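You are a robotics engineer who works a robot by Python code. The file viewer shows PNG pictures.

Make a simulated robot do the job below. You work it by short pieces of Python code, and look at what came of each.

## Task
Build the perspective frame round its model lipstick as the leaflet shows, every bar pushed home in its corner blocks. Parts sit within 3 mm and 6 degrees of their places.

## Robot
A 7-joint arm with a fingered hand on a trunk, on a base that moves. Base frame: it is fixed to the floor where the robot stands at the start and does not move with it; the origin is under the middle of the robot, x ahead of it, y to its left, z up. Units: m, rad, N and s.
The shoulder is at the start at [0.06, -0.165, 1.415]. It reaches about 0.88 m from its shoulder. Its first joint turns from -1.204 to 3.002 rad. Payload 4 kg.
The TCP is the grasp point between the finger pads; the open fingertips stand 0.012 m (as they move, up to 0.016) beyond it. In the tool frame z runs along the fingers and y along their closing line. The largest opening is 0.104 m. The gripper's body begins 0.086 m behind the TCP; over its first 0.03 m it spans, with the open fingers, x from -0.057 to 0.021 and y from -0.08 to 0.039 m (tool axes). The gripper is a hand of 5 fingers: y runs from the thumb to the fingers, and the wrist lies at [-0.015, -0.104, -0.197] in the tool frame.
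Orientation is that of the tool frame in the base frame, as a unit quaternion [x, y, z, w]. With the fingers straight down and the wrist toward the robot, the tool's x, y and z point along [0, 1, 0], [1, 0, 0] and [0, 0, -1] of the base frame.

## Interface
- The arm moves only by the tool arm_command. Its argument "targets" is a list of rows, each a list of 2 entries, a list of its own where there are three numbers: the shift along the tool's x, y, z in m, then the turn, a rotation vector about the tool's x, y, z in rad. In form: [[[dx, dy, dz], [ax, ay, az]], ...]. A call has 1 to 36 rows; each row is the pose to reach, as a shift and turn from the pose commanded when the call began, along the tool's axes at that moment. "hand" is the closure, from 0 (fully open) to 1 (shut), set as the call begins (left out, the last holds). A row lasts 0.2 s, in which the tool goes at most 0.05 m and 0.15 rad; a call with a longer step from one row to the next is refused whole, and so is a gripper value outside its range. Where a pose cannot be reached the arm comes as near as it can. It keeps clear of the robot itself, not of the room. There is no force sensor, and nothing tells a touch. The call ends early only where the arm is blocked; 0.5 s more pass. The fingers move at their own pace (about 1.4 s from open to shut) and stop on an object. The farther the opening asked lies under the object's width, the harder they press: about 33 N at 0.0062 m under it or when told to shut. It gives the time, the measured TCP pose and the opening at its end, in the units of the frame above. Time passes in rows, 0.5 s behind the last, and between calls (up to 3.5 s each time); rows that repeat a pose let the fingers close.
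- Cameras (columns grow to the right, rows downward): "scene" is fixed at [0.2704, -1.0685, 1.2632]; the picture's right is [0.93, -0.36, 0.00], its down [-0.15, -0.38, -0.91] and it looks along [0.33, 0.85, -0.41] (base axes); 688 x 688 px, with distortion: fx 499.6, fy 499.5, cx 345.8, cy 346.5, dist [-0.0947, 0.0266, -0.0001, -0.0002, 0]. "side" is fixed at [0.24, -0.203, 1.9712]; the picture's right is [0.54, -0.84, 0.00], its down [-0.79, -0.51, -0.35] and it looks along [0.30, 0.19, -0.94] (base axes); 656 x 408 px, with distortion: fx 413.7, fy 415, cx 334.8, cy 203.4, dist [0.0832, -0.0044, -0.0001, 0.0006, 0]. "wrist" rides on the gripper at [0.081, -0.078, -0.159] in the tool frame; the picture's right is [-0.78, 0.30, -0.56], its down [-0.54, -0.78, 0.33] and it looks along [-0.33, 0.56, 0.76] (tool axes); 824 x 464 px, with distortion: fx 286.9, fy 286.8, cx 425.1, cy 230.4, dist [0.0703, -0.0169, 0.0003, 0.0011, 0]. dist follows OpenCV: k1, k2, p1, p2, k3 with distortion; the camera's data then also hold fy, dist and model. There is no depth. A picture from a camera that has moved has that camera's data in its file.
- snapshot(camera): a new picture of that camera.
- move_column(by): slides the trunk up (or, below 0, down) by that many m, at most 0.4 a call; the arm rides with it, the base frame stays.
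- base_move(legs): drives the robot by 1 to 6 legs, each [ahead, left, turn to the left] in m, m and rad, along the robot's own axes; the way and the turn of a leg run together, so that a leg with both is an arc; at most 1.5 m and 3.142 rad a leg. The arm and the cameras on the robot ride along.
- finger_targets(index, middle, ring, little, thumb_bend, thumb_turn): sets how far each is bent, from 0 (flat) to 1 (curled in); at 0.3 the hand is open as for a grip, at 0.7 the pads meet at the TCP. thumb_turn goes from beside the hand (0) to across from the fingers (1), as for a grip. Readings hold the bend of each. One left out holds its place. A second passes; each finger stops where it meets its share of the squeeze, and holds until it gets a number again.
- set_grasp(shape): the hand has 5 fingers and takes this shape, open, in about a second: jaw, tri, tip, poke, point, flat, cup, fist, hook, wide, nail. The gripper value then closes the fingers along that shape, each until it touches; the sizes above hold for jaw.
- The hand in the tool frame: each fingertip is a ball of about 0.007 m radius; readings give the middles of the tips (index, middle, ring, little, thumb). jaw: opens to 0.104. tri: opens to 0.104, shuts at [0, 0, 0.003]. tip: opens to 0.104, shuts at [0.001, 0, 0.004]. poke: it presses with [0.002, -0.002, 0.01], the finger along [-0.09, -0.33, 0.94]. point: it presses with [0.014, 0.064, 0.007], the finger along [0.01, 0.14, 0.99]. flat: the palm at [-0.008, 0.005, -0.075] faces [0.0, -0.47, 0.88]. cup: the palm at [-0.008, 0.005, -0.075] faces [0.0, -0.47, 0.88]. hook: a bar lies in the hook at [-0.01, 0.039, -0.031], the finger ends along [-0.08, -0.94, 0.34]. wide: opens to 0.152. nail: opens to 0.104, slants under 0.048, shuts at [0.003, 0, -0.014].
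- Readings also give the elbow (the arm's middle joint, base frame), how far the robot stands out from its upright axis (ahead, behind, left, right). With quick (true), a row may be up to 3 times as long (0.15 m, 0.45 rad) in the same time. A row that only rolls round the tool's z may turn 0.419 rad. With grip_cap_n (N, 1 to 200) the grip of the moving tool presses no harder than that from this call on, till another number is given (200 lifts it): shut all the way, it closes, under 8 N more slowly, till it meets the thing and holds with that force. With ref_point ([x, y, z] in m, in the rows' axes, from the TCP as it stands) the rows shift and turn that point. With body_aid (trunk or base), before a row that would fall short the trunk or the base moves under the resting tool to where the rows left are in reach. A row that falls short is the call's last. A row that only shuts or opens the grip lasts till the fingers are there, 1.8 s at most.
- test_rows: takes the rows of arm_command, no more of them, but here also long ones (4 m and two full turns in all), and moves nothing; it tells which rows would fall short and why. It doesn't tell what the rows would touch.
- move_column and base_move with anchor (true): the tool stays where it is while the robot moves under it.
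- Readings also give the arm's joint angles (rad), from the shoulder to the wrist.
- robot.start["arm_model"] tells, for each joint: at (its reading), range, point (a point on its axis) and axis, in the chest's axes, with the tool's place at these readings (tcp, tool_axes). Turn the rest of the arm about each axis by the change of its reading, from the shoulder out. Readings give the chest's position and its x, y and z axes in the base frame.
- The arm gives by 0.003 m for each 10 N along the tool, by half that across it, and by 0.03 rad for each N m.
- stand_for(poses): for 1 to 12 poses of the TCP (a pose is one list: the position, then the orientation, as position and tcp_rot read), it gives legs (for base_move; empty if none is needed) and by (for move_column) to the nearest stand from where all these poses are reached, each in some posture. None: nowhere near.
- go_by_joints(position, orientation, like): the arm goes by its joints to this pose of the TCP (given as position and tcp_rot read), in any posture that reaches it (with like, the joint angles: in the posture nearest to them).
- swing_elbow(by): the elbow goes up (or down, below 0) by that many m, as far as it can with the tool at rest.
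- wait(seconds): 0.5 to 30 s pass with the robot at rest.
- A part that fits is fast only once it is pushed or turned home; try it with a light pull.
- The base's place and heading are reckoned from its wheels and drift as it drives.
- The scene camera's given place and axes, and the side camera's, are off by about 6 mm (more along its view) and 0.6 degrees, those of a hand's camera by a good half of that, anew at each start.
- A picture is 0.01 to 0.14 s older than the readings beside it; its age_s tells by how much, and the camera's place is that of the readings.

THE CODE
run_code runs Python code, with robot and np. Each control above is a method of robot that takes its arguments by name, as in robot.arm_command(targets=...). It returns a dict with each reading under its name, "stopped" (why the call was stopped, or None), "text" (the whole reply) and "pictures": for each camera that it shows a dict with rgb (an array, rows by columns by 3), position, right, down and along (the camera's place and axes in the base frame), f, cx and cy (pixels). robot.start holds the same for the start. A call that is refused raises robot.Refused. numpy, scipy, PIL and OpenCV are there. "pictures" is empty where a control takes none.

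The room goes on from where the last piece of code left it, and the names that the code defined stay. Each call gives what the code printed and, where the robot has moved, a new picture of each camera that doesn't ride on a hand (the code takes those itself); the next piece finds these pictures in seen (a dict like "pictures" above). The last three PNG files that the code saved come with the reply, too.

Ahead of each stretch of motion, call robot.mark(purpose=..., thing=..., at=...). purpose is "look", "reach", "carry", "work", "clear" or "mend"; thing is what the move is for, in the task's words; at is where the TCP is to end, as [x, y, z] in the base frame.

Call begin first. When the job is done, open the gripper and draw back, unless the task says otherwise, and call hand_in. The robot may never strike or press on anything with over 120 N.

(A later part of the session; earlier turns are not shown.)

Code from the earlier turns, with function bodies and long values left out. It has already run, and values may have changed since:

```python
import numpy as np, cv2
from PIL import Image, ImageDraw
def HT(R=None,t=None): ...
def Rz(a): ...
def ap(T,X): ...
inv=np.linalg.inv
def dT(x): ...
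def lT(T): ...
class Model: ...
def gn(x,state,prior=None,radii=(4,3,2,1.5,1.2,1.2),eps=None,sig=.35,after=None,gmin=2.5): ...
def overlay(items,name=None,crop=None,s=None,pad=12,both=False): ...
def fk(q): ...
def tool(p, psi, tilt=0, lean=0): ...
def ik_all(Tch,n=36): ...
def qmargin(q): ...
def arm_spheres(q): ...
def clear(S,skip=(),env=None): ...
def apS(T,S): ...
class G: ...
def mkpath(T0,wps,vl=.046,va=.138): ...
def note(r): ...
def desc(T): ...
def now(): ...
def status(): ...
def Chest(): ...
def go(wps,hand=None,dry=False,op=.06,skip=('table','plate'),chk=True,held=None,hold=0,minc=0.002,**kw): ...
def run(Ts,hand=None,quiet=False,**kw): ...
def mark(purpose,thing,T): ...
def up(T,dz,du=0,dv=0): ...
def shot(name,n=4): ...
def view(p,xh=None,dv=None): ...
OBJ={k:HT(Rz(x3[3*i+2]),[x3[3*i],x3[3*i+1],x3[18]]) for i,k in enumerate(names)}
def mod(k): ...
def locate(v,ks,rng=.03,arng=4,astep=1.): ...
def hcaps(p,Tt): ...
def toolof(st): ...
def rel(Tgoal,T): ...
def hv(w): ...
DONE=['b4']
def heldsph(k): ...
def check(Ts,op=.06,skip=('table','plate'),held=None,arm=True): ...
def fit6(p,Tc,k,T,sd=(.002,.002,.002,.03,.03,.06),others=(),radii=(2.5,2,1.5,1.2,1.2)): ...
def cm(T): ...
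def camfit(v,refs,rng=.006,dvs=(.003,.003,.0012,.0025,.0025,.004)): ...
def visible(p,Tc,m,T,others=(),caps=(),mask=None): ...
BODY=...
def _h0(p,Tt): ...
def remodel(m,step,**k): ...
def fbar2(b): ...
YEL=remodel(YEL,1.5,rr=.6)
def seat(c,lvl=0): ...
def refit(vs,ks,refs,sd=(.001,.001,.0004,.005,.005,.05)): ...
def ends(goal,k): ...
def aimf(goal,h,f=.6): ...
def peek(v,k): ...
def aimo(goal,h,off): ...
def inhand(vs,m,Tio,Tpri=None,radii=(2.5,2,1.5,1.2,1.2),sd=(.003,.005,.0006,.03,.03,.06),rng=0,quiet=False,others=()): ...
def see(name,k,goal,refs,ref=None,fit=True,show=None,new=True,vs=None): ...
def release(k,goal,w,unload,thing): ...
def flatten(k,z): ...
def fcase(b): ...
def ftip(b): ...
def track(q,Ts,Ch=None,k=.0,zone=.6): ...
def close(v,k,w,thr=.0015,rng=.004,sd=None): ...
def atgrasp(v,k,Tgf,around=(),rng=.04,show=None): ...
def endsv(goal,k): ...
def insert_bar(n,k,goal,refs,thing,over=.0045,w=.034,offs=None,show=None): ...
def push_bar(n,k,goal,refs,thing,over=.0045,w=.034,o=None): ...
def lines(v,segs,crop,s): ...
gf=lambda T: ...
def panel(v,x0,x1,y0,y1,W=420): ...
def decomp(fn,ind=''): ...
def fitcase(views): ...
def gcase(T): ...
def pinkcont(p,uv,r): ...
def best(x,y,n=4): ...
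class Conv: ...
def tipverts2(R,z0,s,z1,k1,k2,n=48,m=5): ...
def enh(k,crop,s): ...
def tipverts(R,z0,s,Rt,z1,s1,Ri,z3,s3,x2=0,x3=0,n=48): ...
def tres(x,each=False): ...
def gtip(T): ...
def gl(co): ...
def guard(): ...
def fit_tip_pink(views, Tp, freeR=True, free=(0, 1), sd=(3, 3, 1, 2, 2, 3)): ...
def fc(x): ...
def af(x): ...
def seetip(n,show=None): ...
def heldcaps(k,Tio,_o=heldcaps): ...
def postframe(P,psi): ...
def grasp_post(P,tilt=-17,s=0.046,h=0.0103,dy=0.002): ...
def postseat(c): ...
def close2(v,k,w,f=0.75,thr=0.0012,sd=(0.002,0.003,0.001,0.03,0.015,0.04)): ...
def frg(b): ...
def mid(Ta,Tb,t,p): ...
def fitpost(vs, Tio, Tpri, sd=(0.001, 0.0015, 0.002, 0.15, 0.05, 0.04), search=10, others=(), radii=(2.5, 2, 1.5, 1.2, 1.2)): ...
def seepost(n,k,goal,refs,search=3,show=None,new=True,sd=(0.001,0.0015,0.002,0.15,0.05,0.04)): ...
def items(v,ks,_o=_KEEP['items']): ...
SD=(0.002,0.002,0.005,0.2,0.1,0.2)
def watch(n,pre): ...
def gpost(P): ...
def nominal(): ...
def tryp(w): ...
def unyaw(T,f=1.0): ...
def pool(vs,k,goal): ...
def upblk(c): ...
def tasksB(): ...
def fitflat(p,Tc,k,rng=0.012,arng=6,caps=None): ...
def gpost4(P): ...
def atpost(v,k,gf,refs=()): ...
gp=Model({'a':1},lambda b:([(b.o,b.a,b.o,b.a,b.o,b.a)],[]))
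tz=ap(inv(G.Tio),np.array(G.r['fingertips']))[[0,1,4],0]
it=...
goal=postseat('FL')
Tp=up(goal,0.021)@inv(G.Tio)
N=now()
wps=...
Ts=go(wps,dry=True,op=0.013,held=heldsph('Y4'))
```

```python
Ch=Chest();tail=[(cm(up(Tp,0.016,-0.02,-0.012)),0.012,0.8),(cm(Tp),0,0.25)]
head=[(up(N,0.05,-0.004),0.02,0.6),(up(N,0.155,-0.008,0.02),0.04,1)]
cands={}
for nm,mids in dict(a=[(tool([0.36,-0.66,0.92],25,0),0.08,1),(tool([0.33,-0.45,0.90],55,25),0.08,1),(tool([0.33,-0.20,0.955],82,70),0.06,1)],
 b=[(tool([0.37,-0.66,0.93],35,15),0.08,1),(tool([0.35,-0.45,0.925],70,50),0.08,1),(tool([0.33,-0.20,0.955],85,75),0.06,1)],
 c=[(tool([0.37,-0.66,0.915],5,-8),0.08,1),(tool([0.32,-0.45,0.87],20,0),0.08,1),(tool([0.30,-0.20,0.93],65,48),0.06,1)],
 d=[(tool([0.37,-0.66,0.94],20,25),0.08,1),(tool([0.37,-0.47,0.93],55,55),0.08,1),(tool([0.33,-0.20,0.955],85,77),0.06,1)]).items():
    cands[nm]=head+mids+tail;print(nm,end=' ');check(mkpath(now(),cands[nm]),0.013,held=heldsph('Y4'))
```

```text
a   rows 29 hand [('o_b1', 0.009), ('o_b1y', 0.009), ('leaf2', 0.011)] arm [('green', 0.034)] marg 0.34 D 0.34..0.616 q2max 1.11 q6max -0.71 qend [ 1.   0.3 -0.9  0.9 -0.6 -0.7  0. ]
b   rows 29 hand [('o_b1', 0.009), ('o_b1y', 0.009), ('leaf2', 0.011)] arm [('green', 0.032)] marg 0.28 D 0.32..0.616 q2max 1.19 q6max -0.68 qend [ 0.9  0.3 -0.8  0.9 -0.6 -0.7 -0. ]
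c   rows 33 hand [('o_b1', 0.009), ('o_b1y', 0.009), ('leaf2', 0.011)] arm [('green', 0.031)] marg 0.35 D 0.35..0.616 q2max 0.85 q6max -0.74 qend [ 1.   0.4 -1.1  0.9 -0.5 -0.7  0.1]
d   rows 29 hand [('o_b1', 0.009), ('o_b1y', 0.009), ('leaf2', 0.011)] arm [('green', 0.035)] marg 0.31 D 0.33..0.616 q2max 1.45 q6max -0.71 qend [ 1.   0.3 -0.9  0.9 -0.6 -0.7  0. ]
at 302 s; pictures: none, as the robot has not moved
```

```python
def swivel_scan(Ts,Q,Ch,step=2):
    out=[]
    for T,q in list(zip(Ts,Q))[::step]:
        e0=ap(Ch,fk(q)[1][3]);row=[]
        for s_,qq in ik_all(inv(Ch)@T):
            if qq[5]>0 or qmargin(qq)<0: continue
            e=ap(Ch,fk(qq)[1][3])
            if e[2]<e0[2]+0.02 and np.linalg.norm(e-e0)<0.17:
                c_=clear(apS(Ch,arm_spheres(qq)));k=min(c_,key=c_.get);row.append((round(c_[k],3),k,np.round(e,2)))
        if row: w=min(row,key=lambda x:x[0]);out.append(w[0]);print('  ',np.round(T[:3,3],2),'pred',np.round(e0,2),'worst',*w)
    return min(out)
Ts=mkpath(now(),cands['a']);swivel_scan(Ts,track(G.q,Ts),Ch)
```

```text
[ 0.38 -0.92  0.78] pred [-0.05 -0.89  0.94] worst 0.022 green [ 0.04 -0.76  0.89]
   [ 0.37 -0.92  0.84] pred [-0.05 -0.9   0.95] worst 0.056 green [ 0.02 -0.8   0.9 ]
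   [ 0.37 -0.89  0.92] pred [-0.03 -0.91  0.97] worst 0.073 green [ 0.04 -0.8   0.91]
   [ 0.37 -0.8   0.92] pred [-0.02 -0.91  0.97] worst 0.065 green [ 0.04 -0.77  0.89]
   [ 0.36 -0.71  0.92] pred [ 0.01 -0.9   0.97] worst 0.068 green [ 0.04 -0.78  0.89]
   [ 0.35 -0.62  0.92] pred [ 0.06 -0.89  0.98] worst 0.067 green [ 0.04 -0.78  0.9 ]
   [ 0.34 -0.54  0.91] pred [ 0.11 -0.87  1.01] worst 0.062 green [ 0.07 -0.78  0.91]
   [ 0.33 -0.46  0.91] pred [ 0.17 -0.82  1.04] worst 0.055 green [ 0.1  -0.76  0.92]
   [ 0.33 -0.38  0.92] pred [ 0.19 -0.74  1.  ] worst 0.036 green [ 0.17 -0.73  0.98]
   [ 0.33 -0.31  0.93] pred [ 0.19 -0.67  0.98] worst 0.033 green [ 0.14 -0.66  0.94]
   [ 0.33 -0.23  0.95] pred [ 0.18 -0.61  0.98] worst 0.053 wood [ 0.07 -0.58  0.9 ]
   [ 0.35 -0.16  0.95] pred [ 0.17 -0.57  0.99] worst 0.065 wood [ 0.04 -0.52  0.9 ]
   [ 0.38 -0.1   0.95] pred [ 0.16 -0.52  1.  ] worst 0.092 holder [ 0.05 -0.48  0.93]
   [ 0.39 -0.07  0.94] pred [ 0.15 -0.49  1.01] worst 0.091 holder [ 0.06 -0.46  0.95]
   [ 0.41 -0.06  0.93] pred [ 0.14 -0.48  1.02] worst 0.093 holder [ 0.05 -0.44  0.97]
at 302 s; pictures: none, as the robot has not moved
```

```python
mark('carry','yellow post',goal@inv(G.Tio))
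go(cands['a'],op=0.013,held=heldsph('Y4'),hold=1)
refs=['plate','b1','b4','b5','b6','R1','R2','B1','B2','Y1','Y2']
p=shot('j1');p['held']=heldcaps('Y4',G.Tio)
Image.fromarray(p['rgb']).resize((1648,928),Image.BICUBIC).save('c.png')
st=locate('j1',['plate','b1','b5','R2','B1','Y1'],rng=0.012,arng=1.5,astep=0.5)
st=seepost('j1','Y4',goal,refs,search=8,show='a.png',sd=SD,new=False);print(np.array(G.r['fingertips'])[[0,1,4]]*1000)
```

```text
rows 30 hand [('o_b1', 0.009), ('o_b1y', 0.009), ('leaf2', 0.011)] arm [('green', 0.034)] marg 0.34 D 0.34..0.616 q2max 1.11 q6max -0.71 qend [ 1.   0.3 -0.9  0.9 -0.6 -0.7  0. ]
t308.0 [ 0.4087 -0.0562  0.9273] psi 91.4 tilt 81.4 lean 1.9 | err mm [ 1.1  2.5 -1.1] deg [-0.11  0.05  0.03] | w 0.0115 q [ 0.97  0.36 -0.94  0.88 -0.55 -0.72  0.03] elb [ 0.14 -0.48  1.01] zc 1.191 
{'n': 1083, 'N': 1326, 'inl': 652, 'med': 0.376}
   ('s', 0) [ 0.0016  0.0011 -0.0252] 
   j1 [ 1.3  0.   0.2  0.6 -3.9 -3. ]
  stance [-0.254 -0.609 57.847]
  (weak fit 1420 1245 813 )
  j1 foot-goal [14.8   7.29 16.68] [ 1.67 -0.96 -0.79] | tool-cmd [ 1.14  1.66 -3.31] | in hand [-1.   0.4 -1.6] [ 4.2 -0.3  0. ] sd [0.33 0.61 0.27] 249/260 cam 813/1420
[[  7.8  12.5   3. ]
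 [-10.   12.1   2.9]
 [  1.  -13.1   2.1]]
at 308 s; pictures: scene, side, c.png, a.png
```

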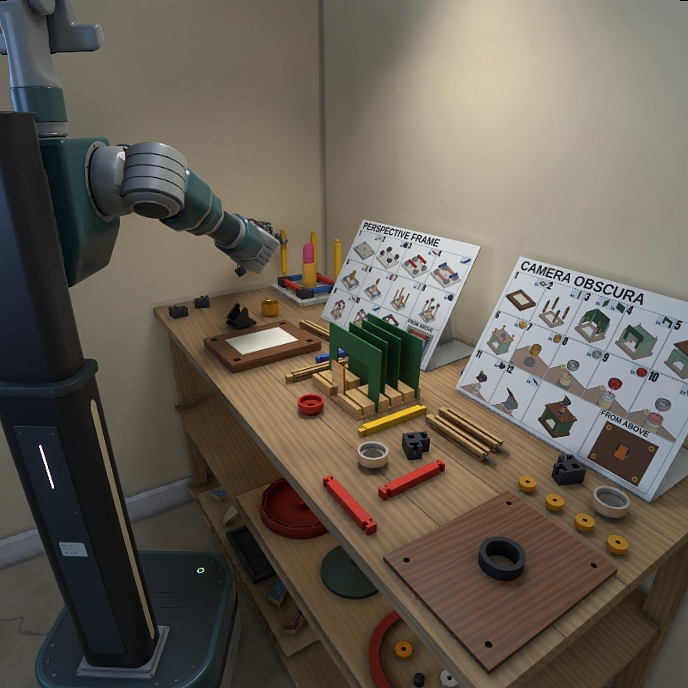

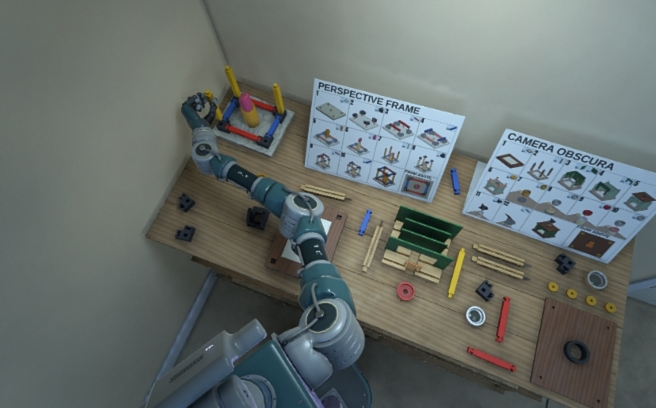

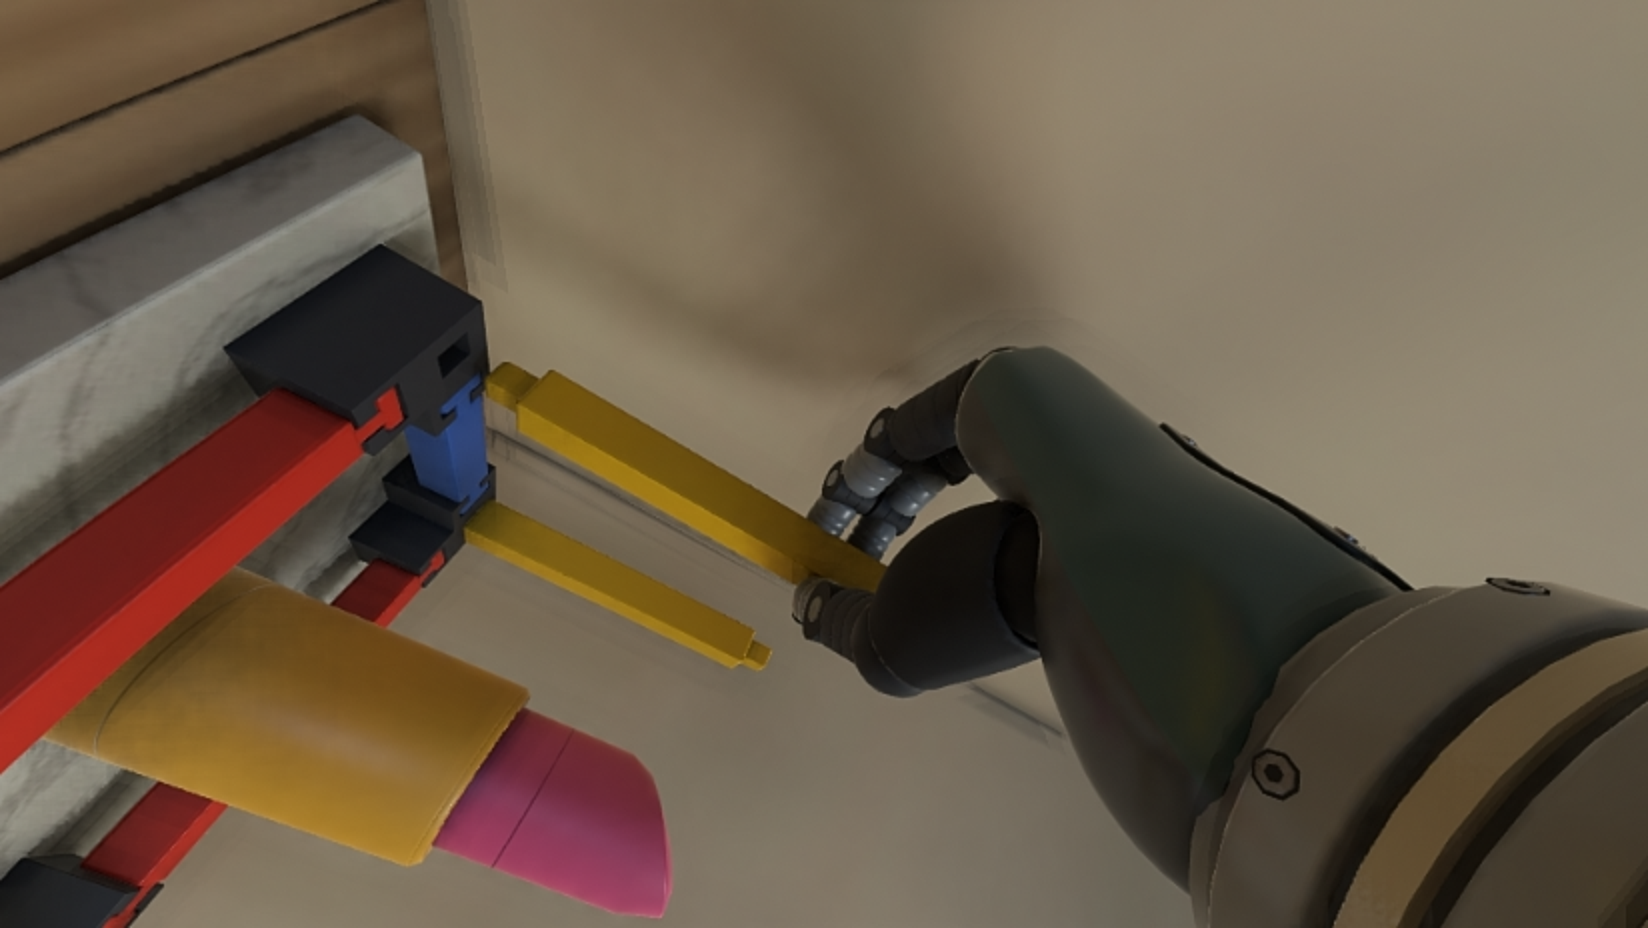

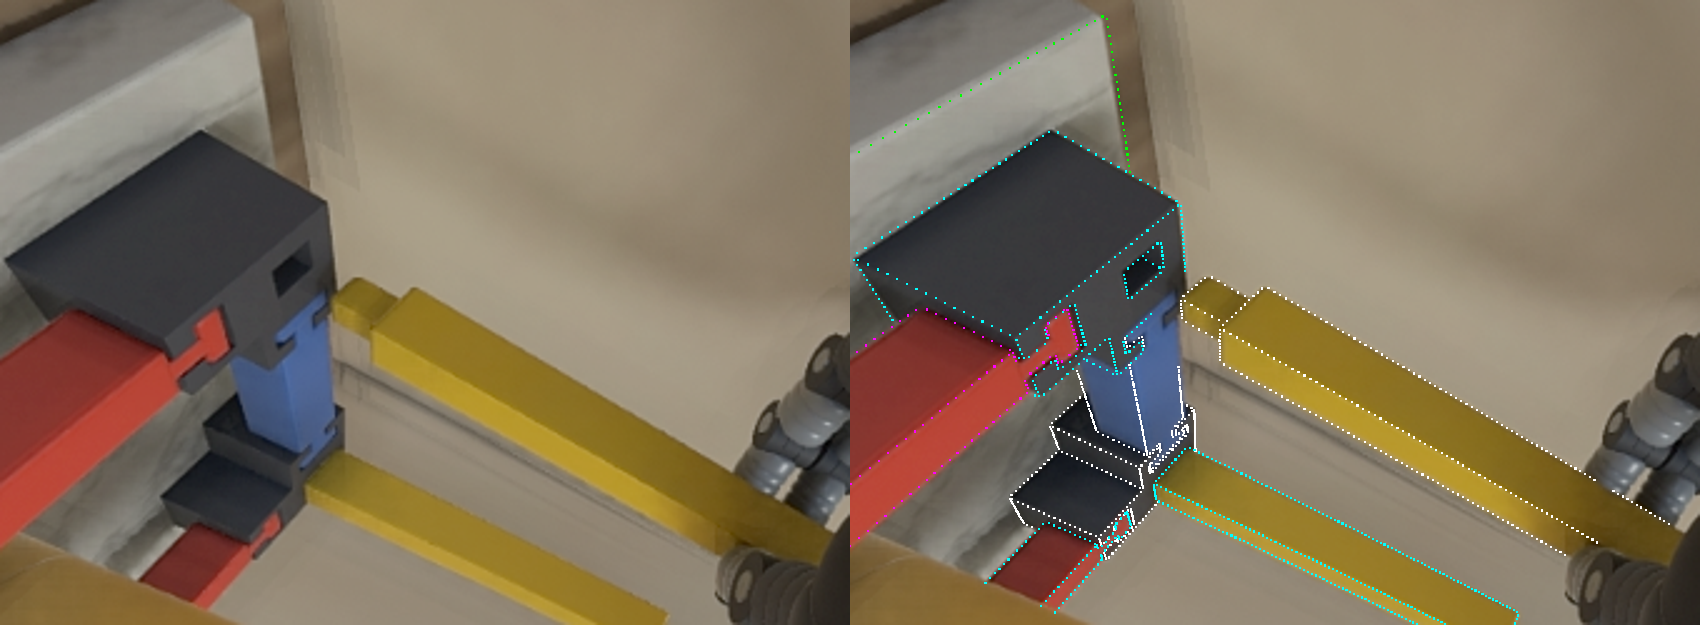

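```python
TB_R=G.pics['h15']['TB'].copy()
for rf in (refs,['b1','R2','B1','b5','Y1']):
  for dv in ((0.003,0.003,0.0012,0.0025,0.0025,0.004),(0.004,0.004,0.004,0.01,0.01,0.01)):
    st=camfit('j1',rf,dvs=dv);Tt=toolof(st);print(*rel(now(),Tt),G.info['inl'],G.info['N'],G.info['med'],*rel(goal@HT(None,[0,0,-.0763]),Tt@G.Tio@HT(None,[0,0,-.0763])))
st=camfit('j1',refs,dvs=dv);overlay(st,'a.png',crop=(90,100,290,300),s=4.2,both=True)
```

```text
(weak fit 1420 1245 813 )
[ 1.14  1.66 -3.31] [-0.35 -0.14 -0.16] 813 1420 0.336 [14.8   7.29 16.68] [ 1.67 -0.96 -0.79]
  (weak fit 1420 1250 797 )
[ 1.34  1.83 -3.44] [-0.38 -0.17 -0.21] 797 1420 0.334 [15.06  7.4  16.55] [ 1.64 -0.99 -0.84]
  (weak fit 1128 995 646 )
[ 0.49  1.18 -2.96] [-0.3  -0.02 -0.03] 646 1128 0.335 [13.89  6.93 17.02] [ 1.72 -0.83 -0.67]
  (weak fit 1128 1009 655 )
[ 0.57  1.37 -3.07] [-0.35 -0.06 -0.09] 655 1128 0.341 [14.07  7.01 16.92] [ 1.67 -0.88 -0.73]
  (weak fit 1420 1250 797 )
at 308 s; pictures: a.png
```

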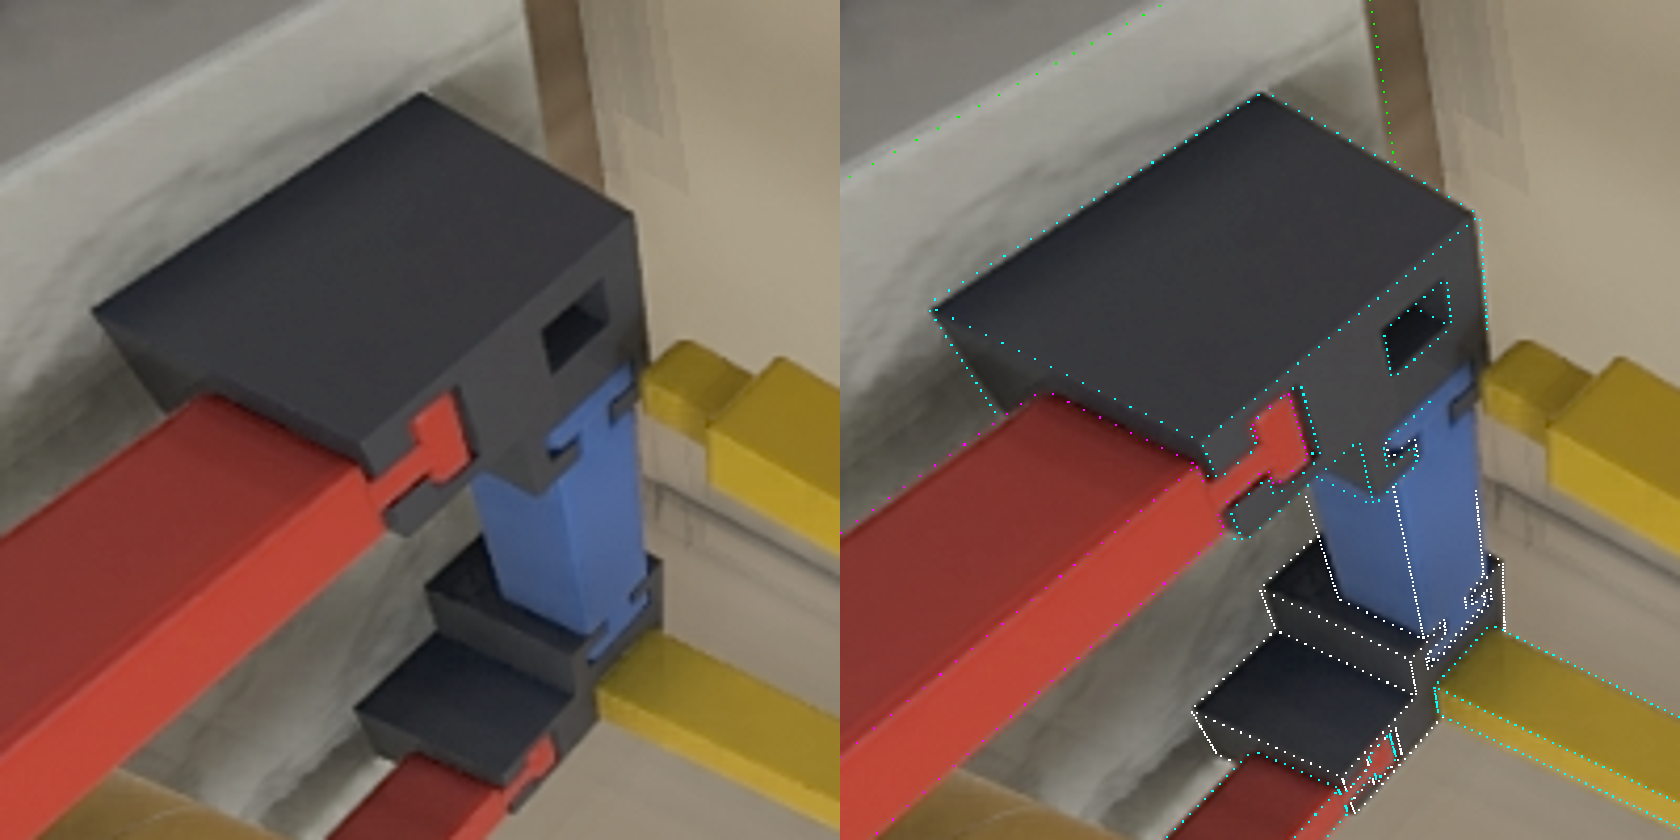

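```python
import io,contextlib
DVS=(0.003,0.003,0.002,0.004,0.004,0.005)
def bundle(vs,ks,fixed=('plate',),n=2,sd=(0.001,0.001,0.0005,0.005,0.005,0.03),present=None):
    for it_ in range(n):
        its=[];tot=[0,0]
        for v in vs:
            rf=[k for k in list(fixed)+ks if present is None or present(v,k)]
            with contextlib.redirect_stdout(io.StringIO()): st=camfit(v,rf,dvs=DVS)
            its+=st;tot[0]+=G.info['inl'];tot[1]+=G.info['N']
        print('pass',it_,tot)
        for k in ks:
            it=[s for s in its if s['k']==k];T=OBJ[k].copy()
            try: x,info=gn(np.zeros(6),lambda x:[dict(s,T=T@dT(x)) for s in it],prior=lambda x:x/np.array(sd),radii=(2,1.5,1.2,1.2),gmin=1.5)
            except ValueError: continue
            OBJ[k]=T@dT(x)
            if it_==n-1 or True: print('  ',k,*rel(T,OBJ[k]),info['inl'],info['N'],end=';')
        print()
OBJ_bak={k:v.copy() for k,v in OBJ.items()}
order=list(G.pics)
def present(v,k):
    if k=='Y1': return order.index(v)>order.index('e8')
    if k=='Y2': return order.index(v)>order.index('f6')
    return True
_D=list(DONE);DONE[:]=[k for k in DONE if k not in('Y1','Y2','tip')]
bundle(['c1','h11','d1','h12','e1','f1','f3','j1'],['b1','b4','b5','b6','R1','R2','B1','B2','Y1'],n=3,present=present)
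DONE[:]=_D
for k in ['b1','b4','b5','b6','R1','R2','B1','B2','Y1']: print(k,*rel(OBJ_bak[k],OBJ[k]),np.round(ap(inv(OBJ['plate']),OBJ[k][:3,3])*1000,1))
```

```text
pass 0 [7094, 11124]
   b1 [-0.3   0.02 -0.27] [-0.22 -0.14  1.61] 876 1296;   b4 [-0.1  -0.09 -0.37] [ 0.11  0.26 -0.15] 629 880;   b5 [ 0.33  0.04 -0.17] [-0.12 -0.17 -0.62] 831 1162;   b6 [-0.08 -0.05  0.05] [ 0.09 -0.25  0.45] 925 1264;   R1 [-0.05 -0.06 -0.05] [-0.04 -0.45  0.2 ] 930 1068;   R2 [0.1  0.05 0.05] [ 0.   -0.59 -0.18] 1017 1234;   B1 [-0.37  0.88 -0.11] [ 0.21 -0.51 -0.65] 788 1016;   B2 [ 0.17 -0.02 -0.  ] [ 0.54 -0.26 -0.1 ] 721 881;   Y1 [ 0.52 -0.09  0.32] [-0.08 -0.06 -2.09] 337 696;
pass 1 [7986, 10672]
   b1 [ 0.04  0.07 -0.04] [-0.01 -0.03  0.16] 870 1263;   b4 [ 0.05 -0.   -0.03] [ 0.04 -0.01  0.05] 644 882;   b5 [ 0.06 -0.02 -0.02] [-0.02 -0.08 -0.59] 815 1115;   b6 [-0.03 -0.06  0.06] [-0.01 -0.08 -0.01] 921 1262;   R1 [ 0.03  0.03 -0.04] [-0.04 -0.15  0.01] 955 1076;   R2 [ 0.03 -0.02  0.01] [-0.03 -0.12 -0.02] 1028 1238;   B1 [ 0.16 -0.01  0.05] [0.1  0.13 0.17] 1008 1100;   B2 [ 0.05 -0.01  0.02] [ 0.14 -0.04 -0.05] 742 881;   Y1 [ 0.07 -0.01  0.03] [ 0.01 -0.01 -0.07] 330 696;
pass 2 [8059, 10651]
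   b1 [ 0.06  0.06 -0.01] [ 0.03 -0.01  0.01] 869 1265;   b4 [ 0.03  0.01 -0.01] [ 0.01 -0.03  0.  ] 647 882;   b5 [-0.01  0.    0.01] [ 0.04  0.01 -0.05] 800 1102;   b6 [-0.   -0.04  0.04] [-0.02 -0.01 -0.01] 928 1262;   R1 [ 0.03  0.02 -0.02] [-0.02 -0.05  0.02] 954 1071;   R2 [ 0.04  0.02 -0.01] [-0.   -0.02 -0.01] 1032 1236;   B1 [0.04 0.03 0.  ] [0.08 0.04 0.01] 1017 1101;   B2 [ 0.03 -0.01  0.01] [ 0.02 -0.01 -0.03] 742 881;   Y1 [-0.13 -0.04  0.04] [ 0.01 -0.01  0.  ] 330 696;
b1 [-0.21  0.15 -0.32] [-0.21 -0.18  1.78] [-60.   80.2  25.6]
b4 [-0.02 -0.08 -0.4 ] [ 0.17  0.22 -0.1 ] [-60.  -80.   25.5]
b5 [ 0.39  0.03 -0.18] [-0.1  -0.24 -1.27] [60.2 80.1 25.7]
b6 [-0.12 -0.15  0.15] [ 0.05 -0.34  0.42] [ 59.8 -80.1  26.1]
R1 [ 0.01 -0.   -0.11] [-0.1  -0.65  0.23] [59.8  0.  25.8]
R2 [0.17 0.06 0.06] [-0.04 -0.73 -0.21] [-59.9   0.   25.7]
B1 [-0.17  0.9  -0.06] [ 0.4  -0.34 -0.47] [-0.2 81.  25.5]
B2 [ 0.26 -0.04  0.03] [ 0.71 -0.32 -0.19] [  0.2 -79.8  25.6]
Y1 [ 0.47 -0.14  0.39] [-0.07 -0.08 -2.15] [60.3 80.  90.9]
at 308 s; pictures: none, as the robot has not moved
```

```python
def camfit(v,refs,rng=0.006,dvs=DVS,_o=camfit):
    with contextlib.redirect_stdout(io.StringIO()): return _o(v,refs,rng,dvs)
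TB_L=G.TB.copy();goal=postseat('FL')
st=seepost('j1','Y4',goal,refs,search=0,sd=SD,new=False)
offs=[G.tc.copy(),G.tc-np.array([0.5,1.5,-0.6])]
A=aimo(goal,0.0152,np.mean(offs,0));print(desc(A))
mark('work','yellow post',goal@inv(G.Tio))
go([(A,0,0.25)],op=0.013,held=heldsph('Y4')[3:],hold=1)
st=seepost('j2','Y4',goal,refs,show='a.png',sd=SD);offs.append(G.tc.copy());pool(['j2','j1'],'Y4',goal)
```

```text
j1 foot-goal [14.47  6.91 17.23] [ 1.67 -0.86 -2.53] | tool-cmd [ 0.74  1.45 -3.08] | in hand [-1.   0.4 -1.6] [ 4.2 -0.3  0. ] sd [0.33 0.61 0.27] 249/260 cam 1097/1360
[ 0.4068 -0.0605  0.9262] psi 93.4 tilt 80.6 lean 3.4
  rows 3 hand [('wallL', 0.029), ('o_b1', 0.032), ('o_b1y', 0.032)] arm [('holder', 0.122)] marg 0.79 D 0.60..0.605 q2max 0.41 q6max -0.72 qend [ 0.9  0.4 -0.9  1.  -0.5 -0.7 -0. ]
t309.8 [ 0.4072 -0.0591  0.9268] psi 93.6 tilt 80.6 lean 3.7 | err mm [0.4 1.4 0.6] deg [-0.28 -0.04  0.26] | w 0.0115 q [ 0.94  0.41 -0.94  1.   -0.47 -0.73 -0.06] elb [ 0.16 -0.49  1.01] zc 1.191 
  j2 foot-goal [ 0.19 -0.2  15.74] [ 0.02 -0.42  0.55] | tool-cmd [-0.58  0.15 -1.89] | in hand [-0.6  0.7 -1.9] [ 4.4 -0.6  0.4] sd [0.32 0.59 0.27] 245/259 cam 1123/1380
  pooled [-0.8  0.5 -1.8] [ 4.3 -0.4  0.2] foot [-0.26 -0.5  15.92] [-0.07 -0.28  0.39]
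at 310 s; pictures: scene, side, a.png
```

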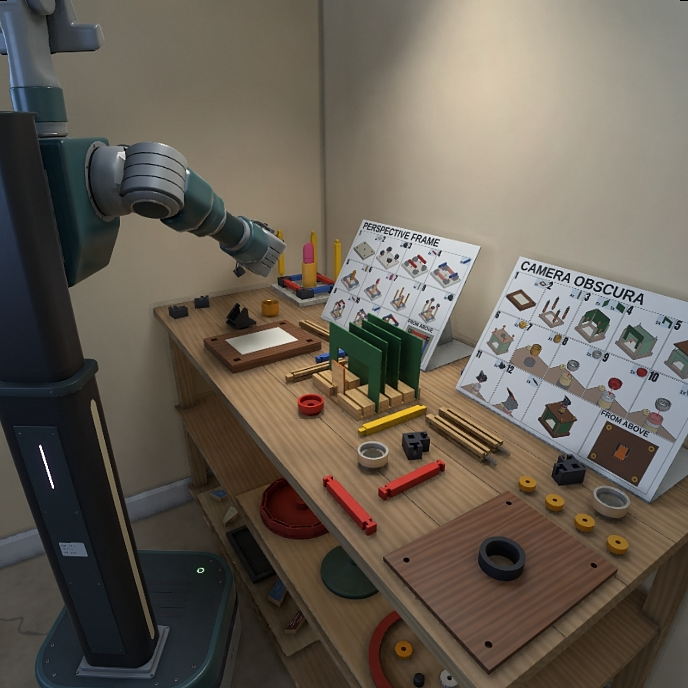

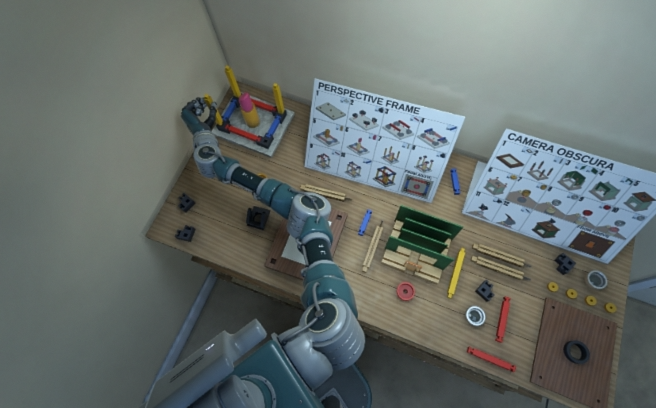

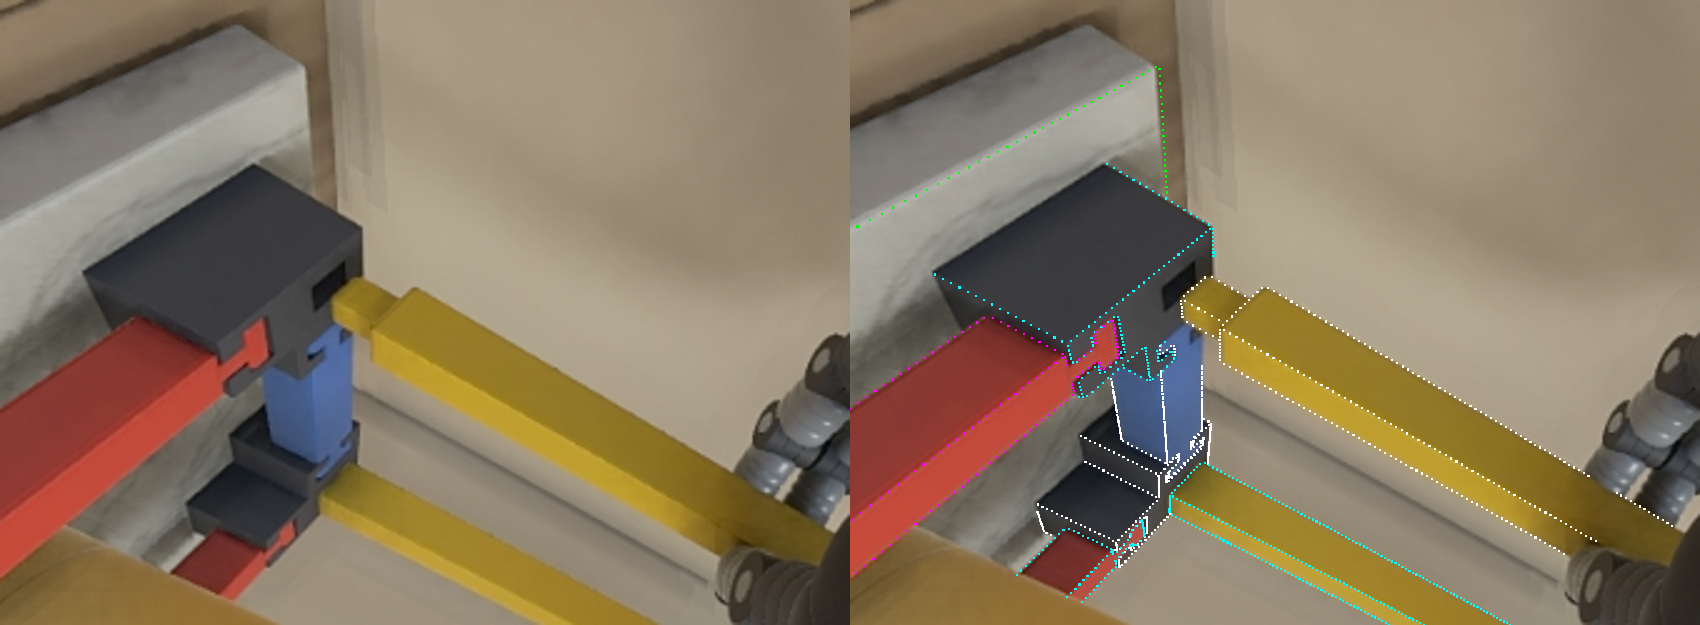

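```python
def post_in(n,k,goal,offs,f=0.4):
    e=G.off[0].copy();m_=np.mean(offs,0)-G.tc
    A=up(now(),-min(0.002,(e[2]-14.2)/1000),-(e[0]+f*m_[0])/1000,-(e[1]+f*m_[1])/1000);h=max(e[2]/1000-0.002,0.0142)
    dd=h-0.0093;run([A]+[up(A,-dd*x_) for x_ in (0.1,0.3,0.55,0.8,1)],quiet=True)
    tz=G.tc[2];seepost(n+'a',k,goal,refs,sd=SD,show='a.png')
    if G.off[0][2]>10.9 or np.hypot(*G.off[0][:2])>2.6: print('NOT entered');status();return False
    A=now();d_=G.off[0][2]/1000+0.0037
    run([up(A,-d_*x_) for x_ in np.linspace(0,1,7)[1:]],quiet=True);status()
    seepost(n+'b',k,goal,refs,sd=SD,show='a.png');return G.off[0][2]<1.2
ok=post_in('j3','Y4',goal,offs);print(ok)
```

```text
j3a foot-goal [1.47 0.71 7.9 ] [-0.01 -0.64  0.62] | tool-cmd [-0.18  0.54 -3.59] | in hand [-0.1  0.9 -1.4] [ 4.3 -0.8  0.4] sd [0.38 0.71 0.28] 231/240 cam 1095/1375
t312.8 [ 0.4073 -0.0584  0.911 ] psi 93.6 tilt 80.9 lean 3.6 | err mm [0.6 1.8 3. ] deg [-0.15 -0.38  0.26] | w 0.0116 q [ 0.93  0.38 -0.94  0.94 -0.53 -0.7  -0.  ] elb [ 0.15 -0.48  1.01] zc 1.190 
  j3b foot-goal [1.51 0.68 2.22] [ 0.02 -1.04  0.67] | tool-cmd [-1.03  0.38 -0.38] | in hand [-0.1  0.7  1.2] [ 4.2 -1.   0.4] sd [0.46 0.85 0.29] 214/225 cam 1080/1391
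False
at 313 s; pictures: scene, side, a.png
```

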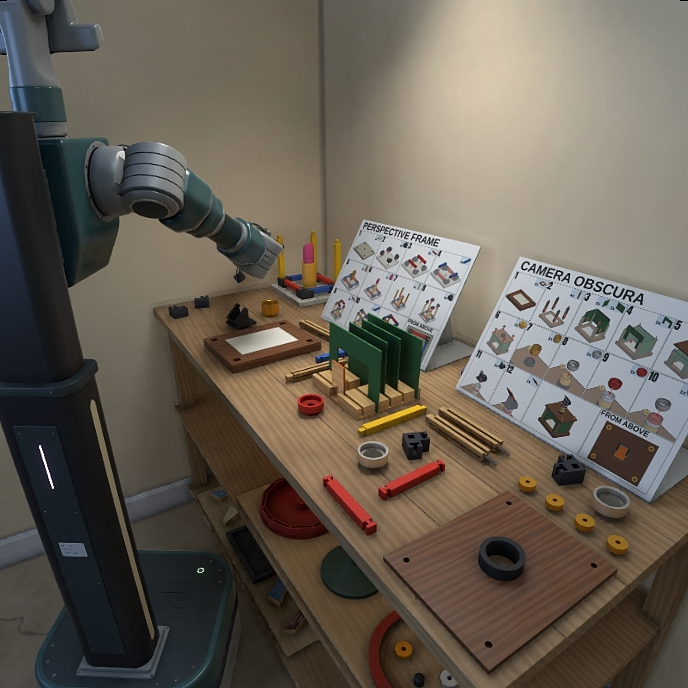

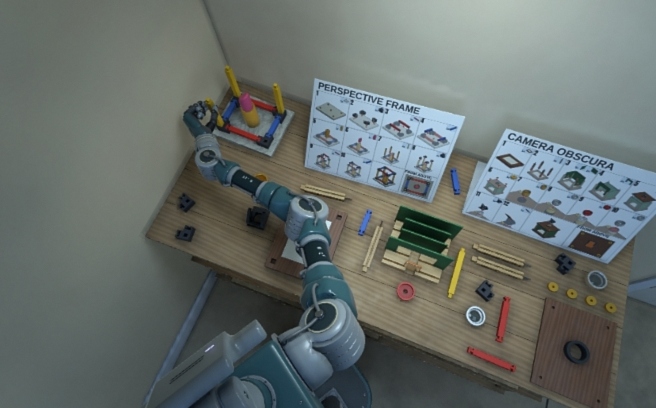

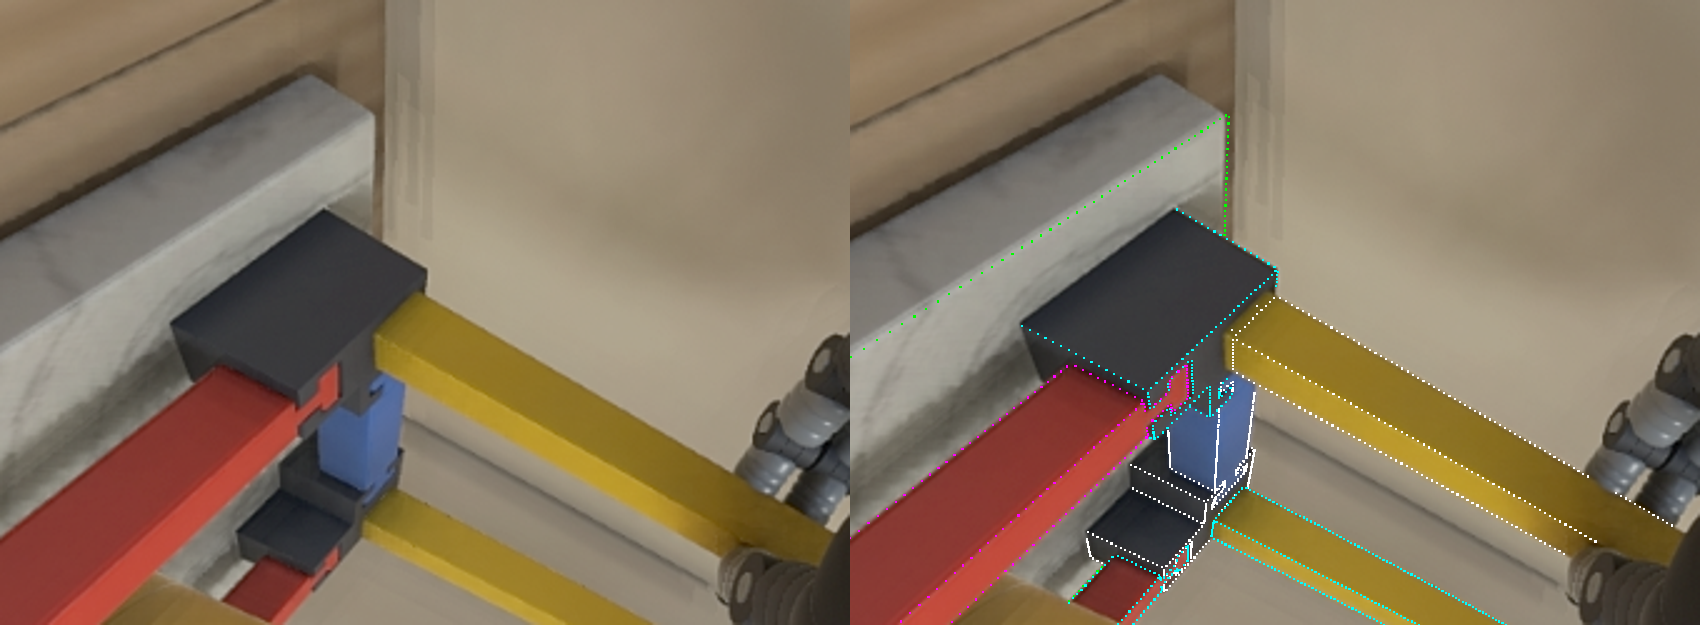

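```python
p=G.pics['j3b'];Tn,it=fit6(p,G.st[0]['Tc'],'Y4',goal,sd=(.001,.001,.002,.02,.02,.04),others=[(mod(j),OBJ[j]) for j in DONE]) if False else (None,None)
f_=lambda x:[dict(p=p,Tc=G.st[0]['Tc'],m=YEL,T=goal@dT(x),caps=_h0(p,G.Tt),mask=BODY,others=[(mod(j),OBJ[j]) for j in DONE])]
x,info=gn(np.zeros(6),f_,prior=lambda x:x/np.array([.001,.001,.002,.02,.02,.04]),radii=(1.5,1.2,1.2),gmin=1.5);print(*rel(goal,goal@dT(x)),info['inl'],info['N'])
overlay(f_(x),'a.png',crop=(235,165,305,235),s=11,both=True)
```

```text
[0.09 0.61 0.18] [-0.04 -0.89  0.67] 221 226
at 313 s; pictures: a.png
```

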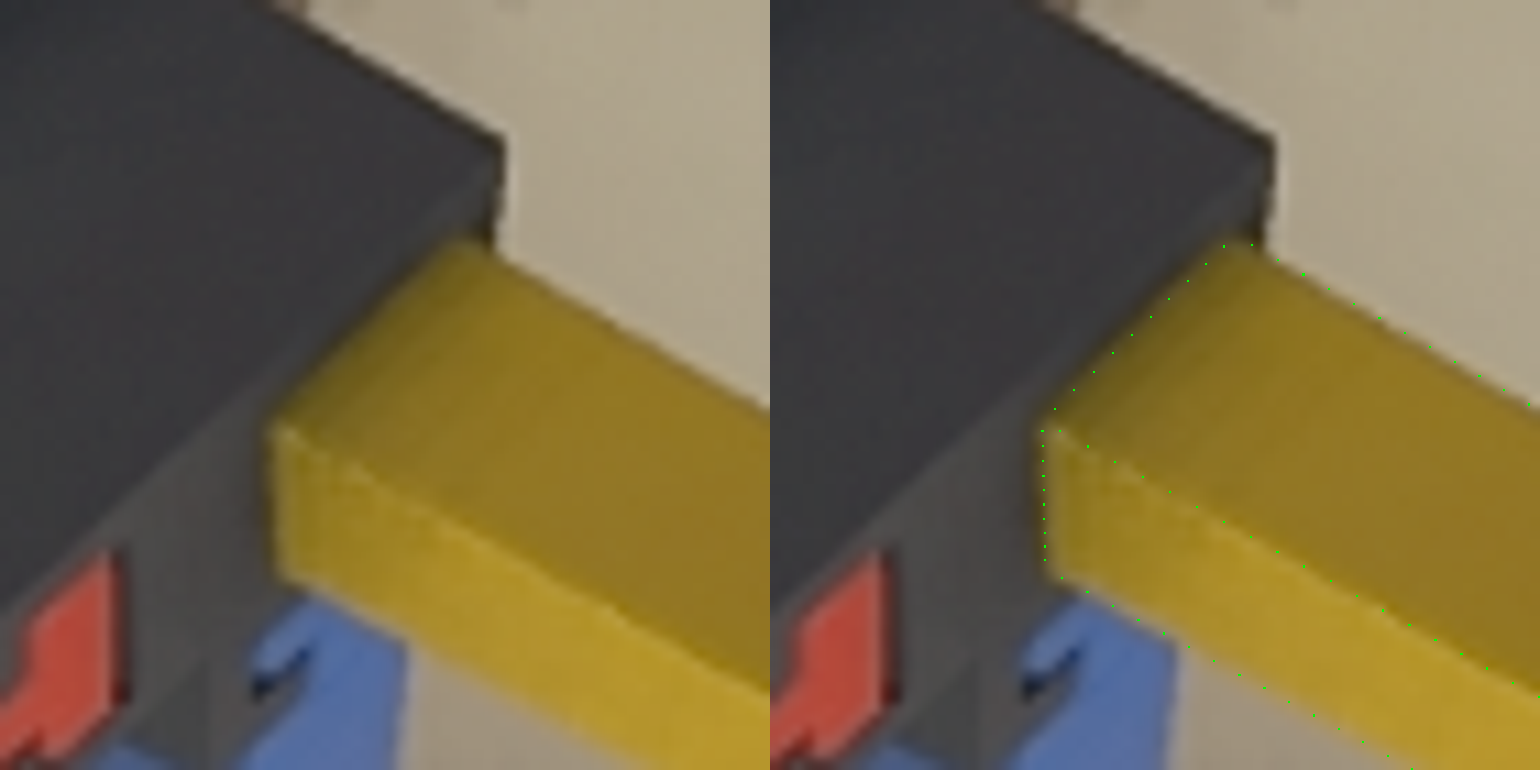

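```python
guard()
for f in [release,go,run,mkpath,check,mark,up,tool]:
    try:
        decomp(f)
    except Exception as e:
        print(f,e)
```

```text
def release (k, goal, w, unload, thing) : OBJ[k]=goal.copy(); DONE.append(k); mark('clear',thing,up(now(),0.05)); A=up(now(),unload); run([A,A,A],hand=hv(w),quiet=True); return None
def go (wps, hand=None, dry=False, op=0.06, skip=('table', 'plate'), chk=True, held=None, hold=0, minc=0.002, **kw) : L16:; for in wps (end L82); w=it; if isinstance(w,tuple) FALSE->L68; ->L76; L68:; L76:; append (w,0.03,1.0); ->L16; L82:; w; wps=wps; w=[]; Ts=mkpath(now(),wps); Ts=(Ts+=([Ts[-1]]*hold)); if chk TRUE->L180; if dry FALSE->L510; L180:; _=check(Ts,op,skip,held); c=_0; mg=_1; if (len(Ts)<=36) FALSE->L306; ->L334; L306:; L334:; tr=None(rows,targets=None(now(),Ts[:36],(Ts[1::2]+[Ts[-1]]))); if dry FALSE->L396; print('  test:',tr['text']); return Ts; L396:; G.tr=tr; if (c<minc) FALSE->L450; RAISE_VARARGS; L450:; if okrows(tr) TRUE->L510; RAISE_VARARGS; L510:; return run(*(Ts,hand),**{}|kw); RuntimeError('clearance'); w=robot.test_rows
def run (Ts, hand=None, quiet=False, **kw) : if Ts FALSE->L368; L16:; Ts=Ts[36:]; part=Ts[:36]; a=dict(*(),**{'targets':rows(now(),part)}|kw); if hand NONE->L130; a['hand']=float(hand); L130:; r=robot.arm_command(*(),**{}|a); G.cmd=(G.TB@part[-1]); note(r); if r['stopped'] FALSE->L350; print('STOPPED',r['text']); status(); RAISE_VARARGS; L350:; if Ts FALSE->L368; ->L16; L368:; if quiet TRUE->L402; status(); L402:; return r
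def mkpath (T0, wps, vl=0.046, va=0.138) : L24:; for in wps (end L42); w=it; append w[0]; ->L24; L42:; wps; w=w; Ts=([T0]+[]); L100:; for in Ts (end L126); T=it; append T[(:3,3)]; ->L100; L126:; Ts; T=T; Pn=np.array([]); L188:; for in Ts (end L218); T=it; append T[(:3,:3)]; ->L188; L218:; Ts; T=T; Rs=Rot.from_matrix([]); IMPORT_NAME; IMPORT_FROM; Slerp=('Slerp',); 0; sl=Slerp(np.arange(len(Ts)),Rs); L=(np.linalg.norm(np.diff(Pn,axis=0),axis=1)+1e-09); lin=<<lambda>>; s=np.linspace(0,len(wps),((200*len(wps))+1)); X=lin(s); Q=sl(s).as_quat(); L630:; for in range(1,len(wps)) (end L1332); i=it; r=wps[(i-1)][1]; if (r<=0) FALSE->L674; ->L630; L674:; b=min((r/L[i]),0.5); a=min((r/L[(i-1)]),0.5); m=((s>=(i-a))&(s<=(i+b))); t=np.where((s[m]<i),((0.5*((s[m]-i)+a))/a),(0.5+((0.5*(s[m]-i))/b)))[(:,None)]; X[m]=(((((1-t)**2)*lin((i-a)))+(((2*t)*(1-t))*Pn[i]))+((t*t)*lin((i+b)))); vb_=(Rs[i].inv()*sl((i+b))).as_rotvec(); va_=(Rs[i].inv()*sl((i-a))).as_rotvec(); Q[m]=(Rs[i]*Rot.from_rotvec(((((1-t)**2)*va_)+((t*t)*vb_)))).as_quat(); ->L630; L1332:; range(1,len(wps)); R=Rot.from_quat(Q); ds=(np.maximum((np.linalg.norm(np.diff(X,axis=0),axis=1)/vl),((R[:-1].inv()*R[1:]).magnitude()/va))+1e-09); L1674:; for in ((s[1:]+s[:-1])/2) (end L1762); x=it; append wps[min(int(x),(len(wps)-1))][2]; ->L1674; L1762:; ((s[1:]+s[:-1])/2); x=x; v=np.array([],float); v=np.r_[(0.12,np.minimum(v[1:],v[:-1]),0.08)]; v[0]=min(v[0],v[1]); v[-1]=min(v[-1],v[-2]); acc=0.4; L2016:; for in range(1,len(v)) (end L2148); i=it; v[i]=min(v[i],np.sqrt(((v[(i-1)]**2)+((2*acc)*ds[(i-1)])))); ->L2016; L2148:; range(1,len(v)); L2202:; for in range((len(v)-2),-1,-1) (end L2334); i=it; v[i]=min(v[i],np.sqrt(((v[(i+1)]**2)+(((2*acc)*0.8)*ds[i])))); ->L2202; L2334:; range((len(v)-2),-1,-1); t=np.r_[(0,np.cumsum((ds/((v[1:]+v[:-1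])/2))))]; n=max(1,int(np.ceil(t[-1]))); k=np.interp(np.linspace(0,t[-1],(n+1))[1:],t,np.arange(len(t))); s2=Slerp(np.arange(len(t)),R); L2786:; for in k (end L3024); x=it; L2876:; for in range(3) (end L3002); i=it; append np.interp(x,np.arange(len(t)),X[(:,i)]); ->L2876; L3002:; range(3); i=i; append HT(s2(x).as_matrix(),[]); ->L2786; L3024:; k; i=i; x=x; return []; !SWAP; !SWAP; w=?; !SWAP; !SWAP; T=?; !SWAP; !SWAP; T=?; !SWAP; !SWAP; x=?; !SWAP; !SWAP; i=?; !SWAP; !SWAP; i=?; x=?
   def <lambda> ('s',) : L66:; for in range(3) (end L192); i=it; append np.interp(s,np.arange(len(Ts)),Pn[(:,i)]); ->L66; L192:; range(3); i=i; return np.stack([],-1); !SWAP; !SWAP; i=?
def check (Ts, op=0.06, skip=('table', 'plate'), held=None, arm=True) : Ch=Chest(); hs=hand_spheres(op); H={}; A={}; if held NONE->L98; hs=np.r_[(hs,held)]; L98:; Q=track(G.q,Ts,Ch); L162:; for in Ts (end L300); T=it; append np.linalg.norm((ap((inv(Ch)@T),WR)-SH)); ->L162; L300:; Ts; Dm=[]; T=T; L330:; for in zip(Ts,Q) (end L658); _=it; T=_0; q=_1; L410:; for in clear(apS(T,hs),skip).items() (end L484); _=it; k=_0; v=_1; H[k]=min(H.get(k,9),v); ->L410; L484:; clear(apS(T,hs),skip).items(); L576:; for in clear(apS(Ch,arm_spheres(q))).items() (end L650); _=it; k=_0; v=_1; A[k]=min(A.get(k,9),v); ->L576; L650:; clear(apS(Ch,arm_spheres(q))).items(); ->L330; L658:; zip(Ts,Q); mg=min(<<genexpr>>(Q)); print('  rows',len(Ts),'hand',worst(H,3),'arm',worst(A,1),('marg %.2f'%mg),('D %.2f..%.3f'%(min(Dm),max(Dm))),('q2max %.2f q6max %.2f'%(Q[(:,1)].max(),Q[(:,5)].max())),'qend',np.round(Q[-1],1)); return (min(min(H.values()),min(A.values())),mg); !SWAP; !SWAP; T=?
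   def <genexpr> ('.0',) : L10:; for in .0 (end L46); q=it; yield qmargin(q); qmargin(q); ->L10; L46:; .0; return None; CALL_INTRINSIC_1
def mark (purpose, thing, T) : L96:; for in (G.TB@T)[(:3,3)] (end L128); x=it; append float(x); ->L96; L128:; (G.TB@T)[(:3,3)]; x=x; robot.mark(purpose=purpose,thing=thing,at=[]); return None; !SWAP; !SWAP; x=?
def up (T, dz, du=0, dv=0) : return (HT(None,[du,dv,dz])@T)
def tool (p, psi, tilt=0, lean=0) : R0=np.array([(0, 1, 0),(1, 0, 0),(0, 0, -1.0)]).T; return HT((((Rz(psi)@R0)@Ry(-tilt))@Rx(lean)),p)
at 313 s; pictures: none, as the robot has not moved
```

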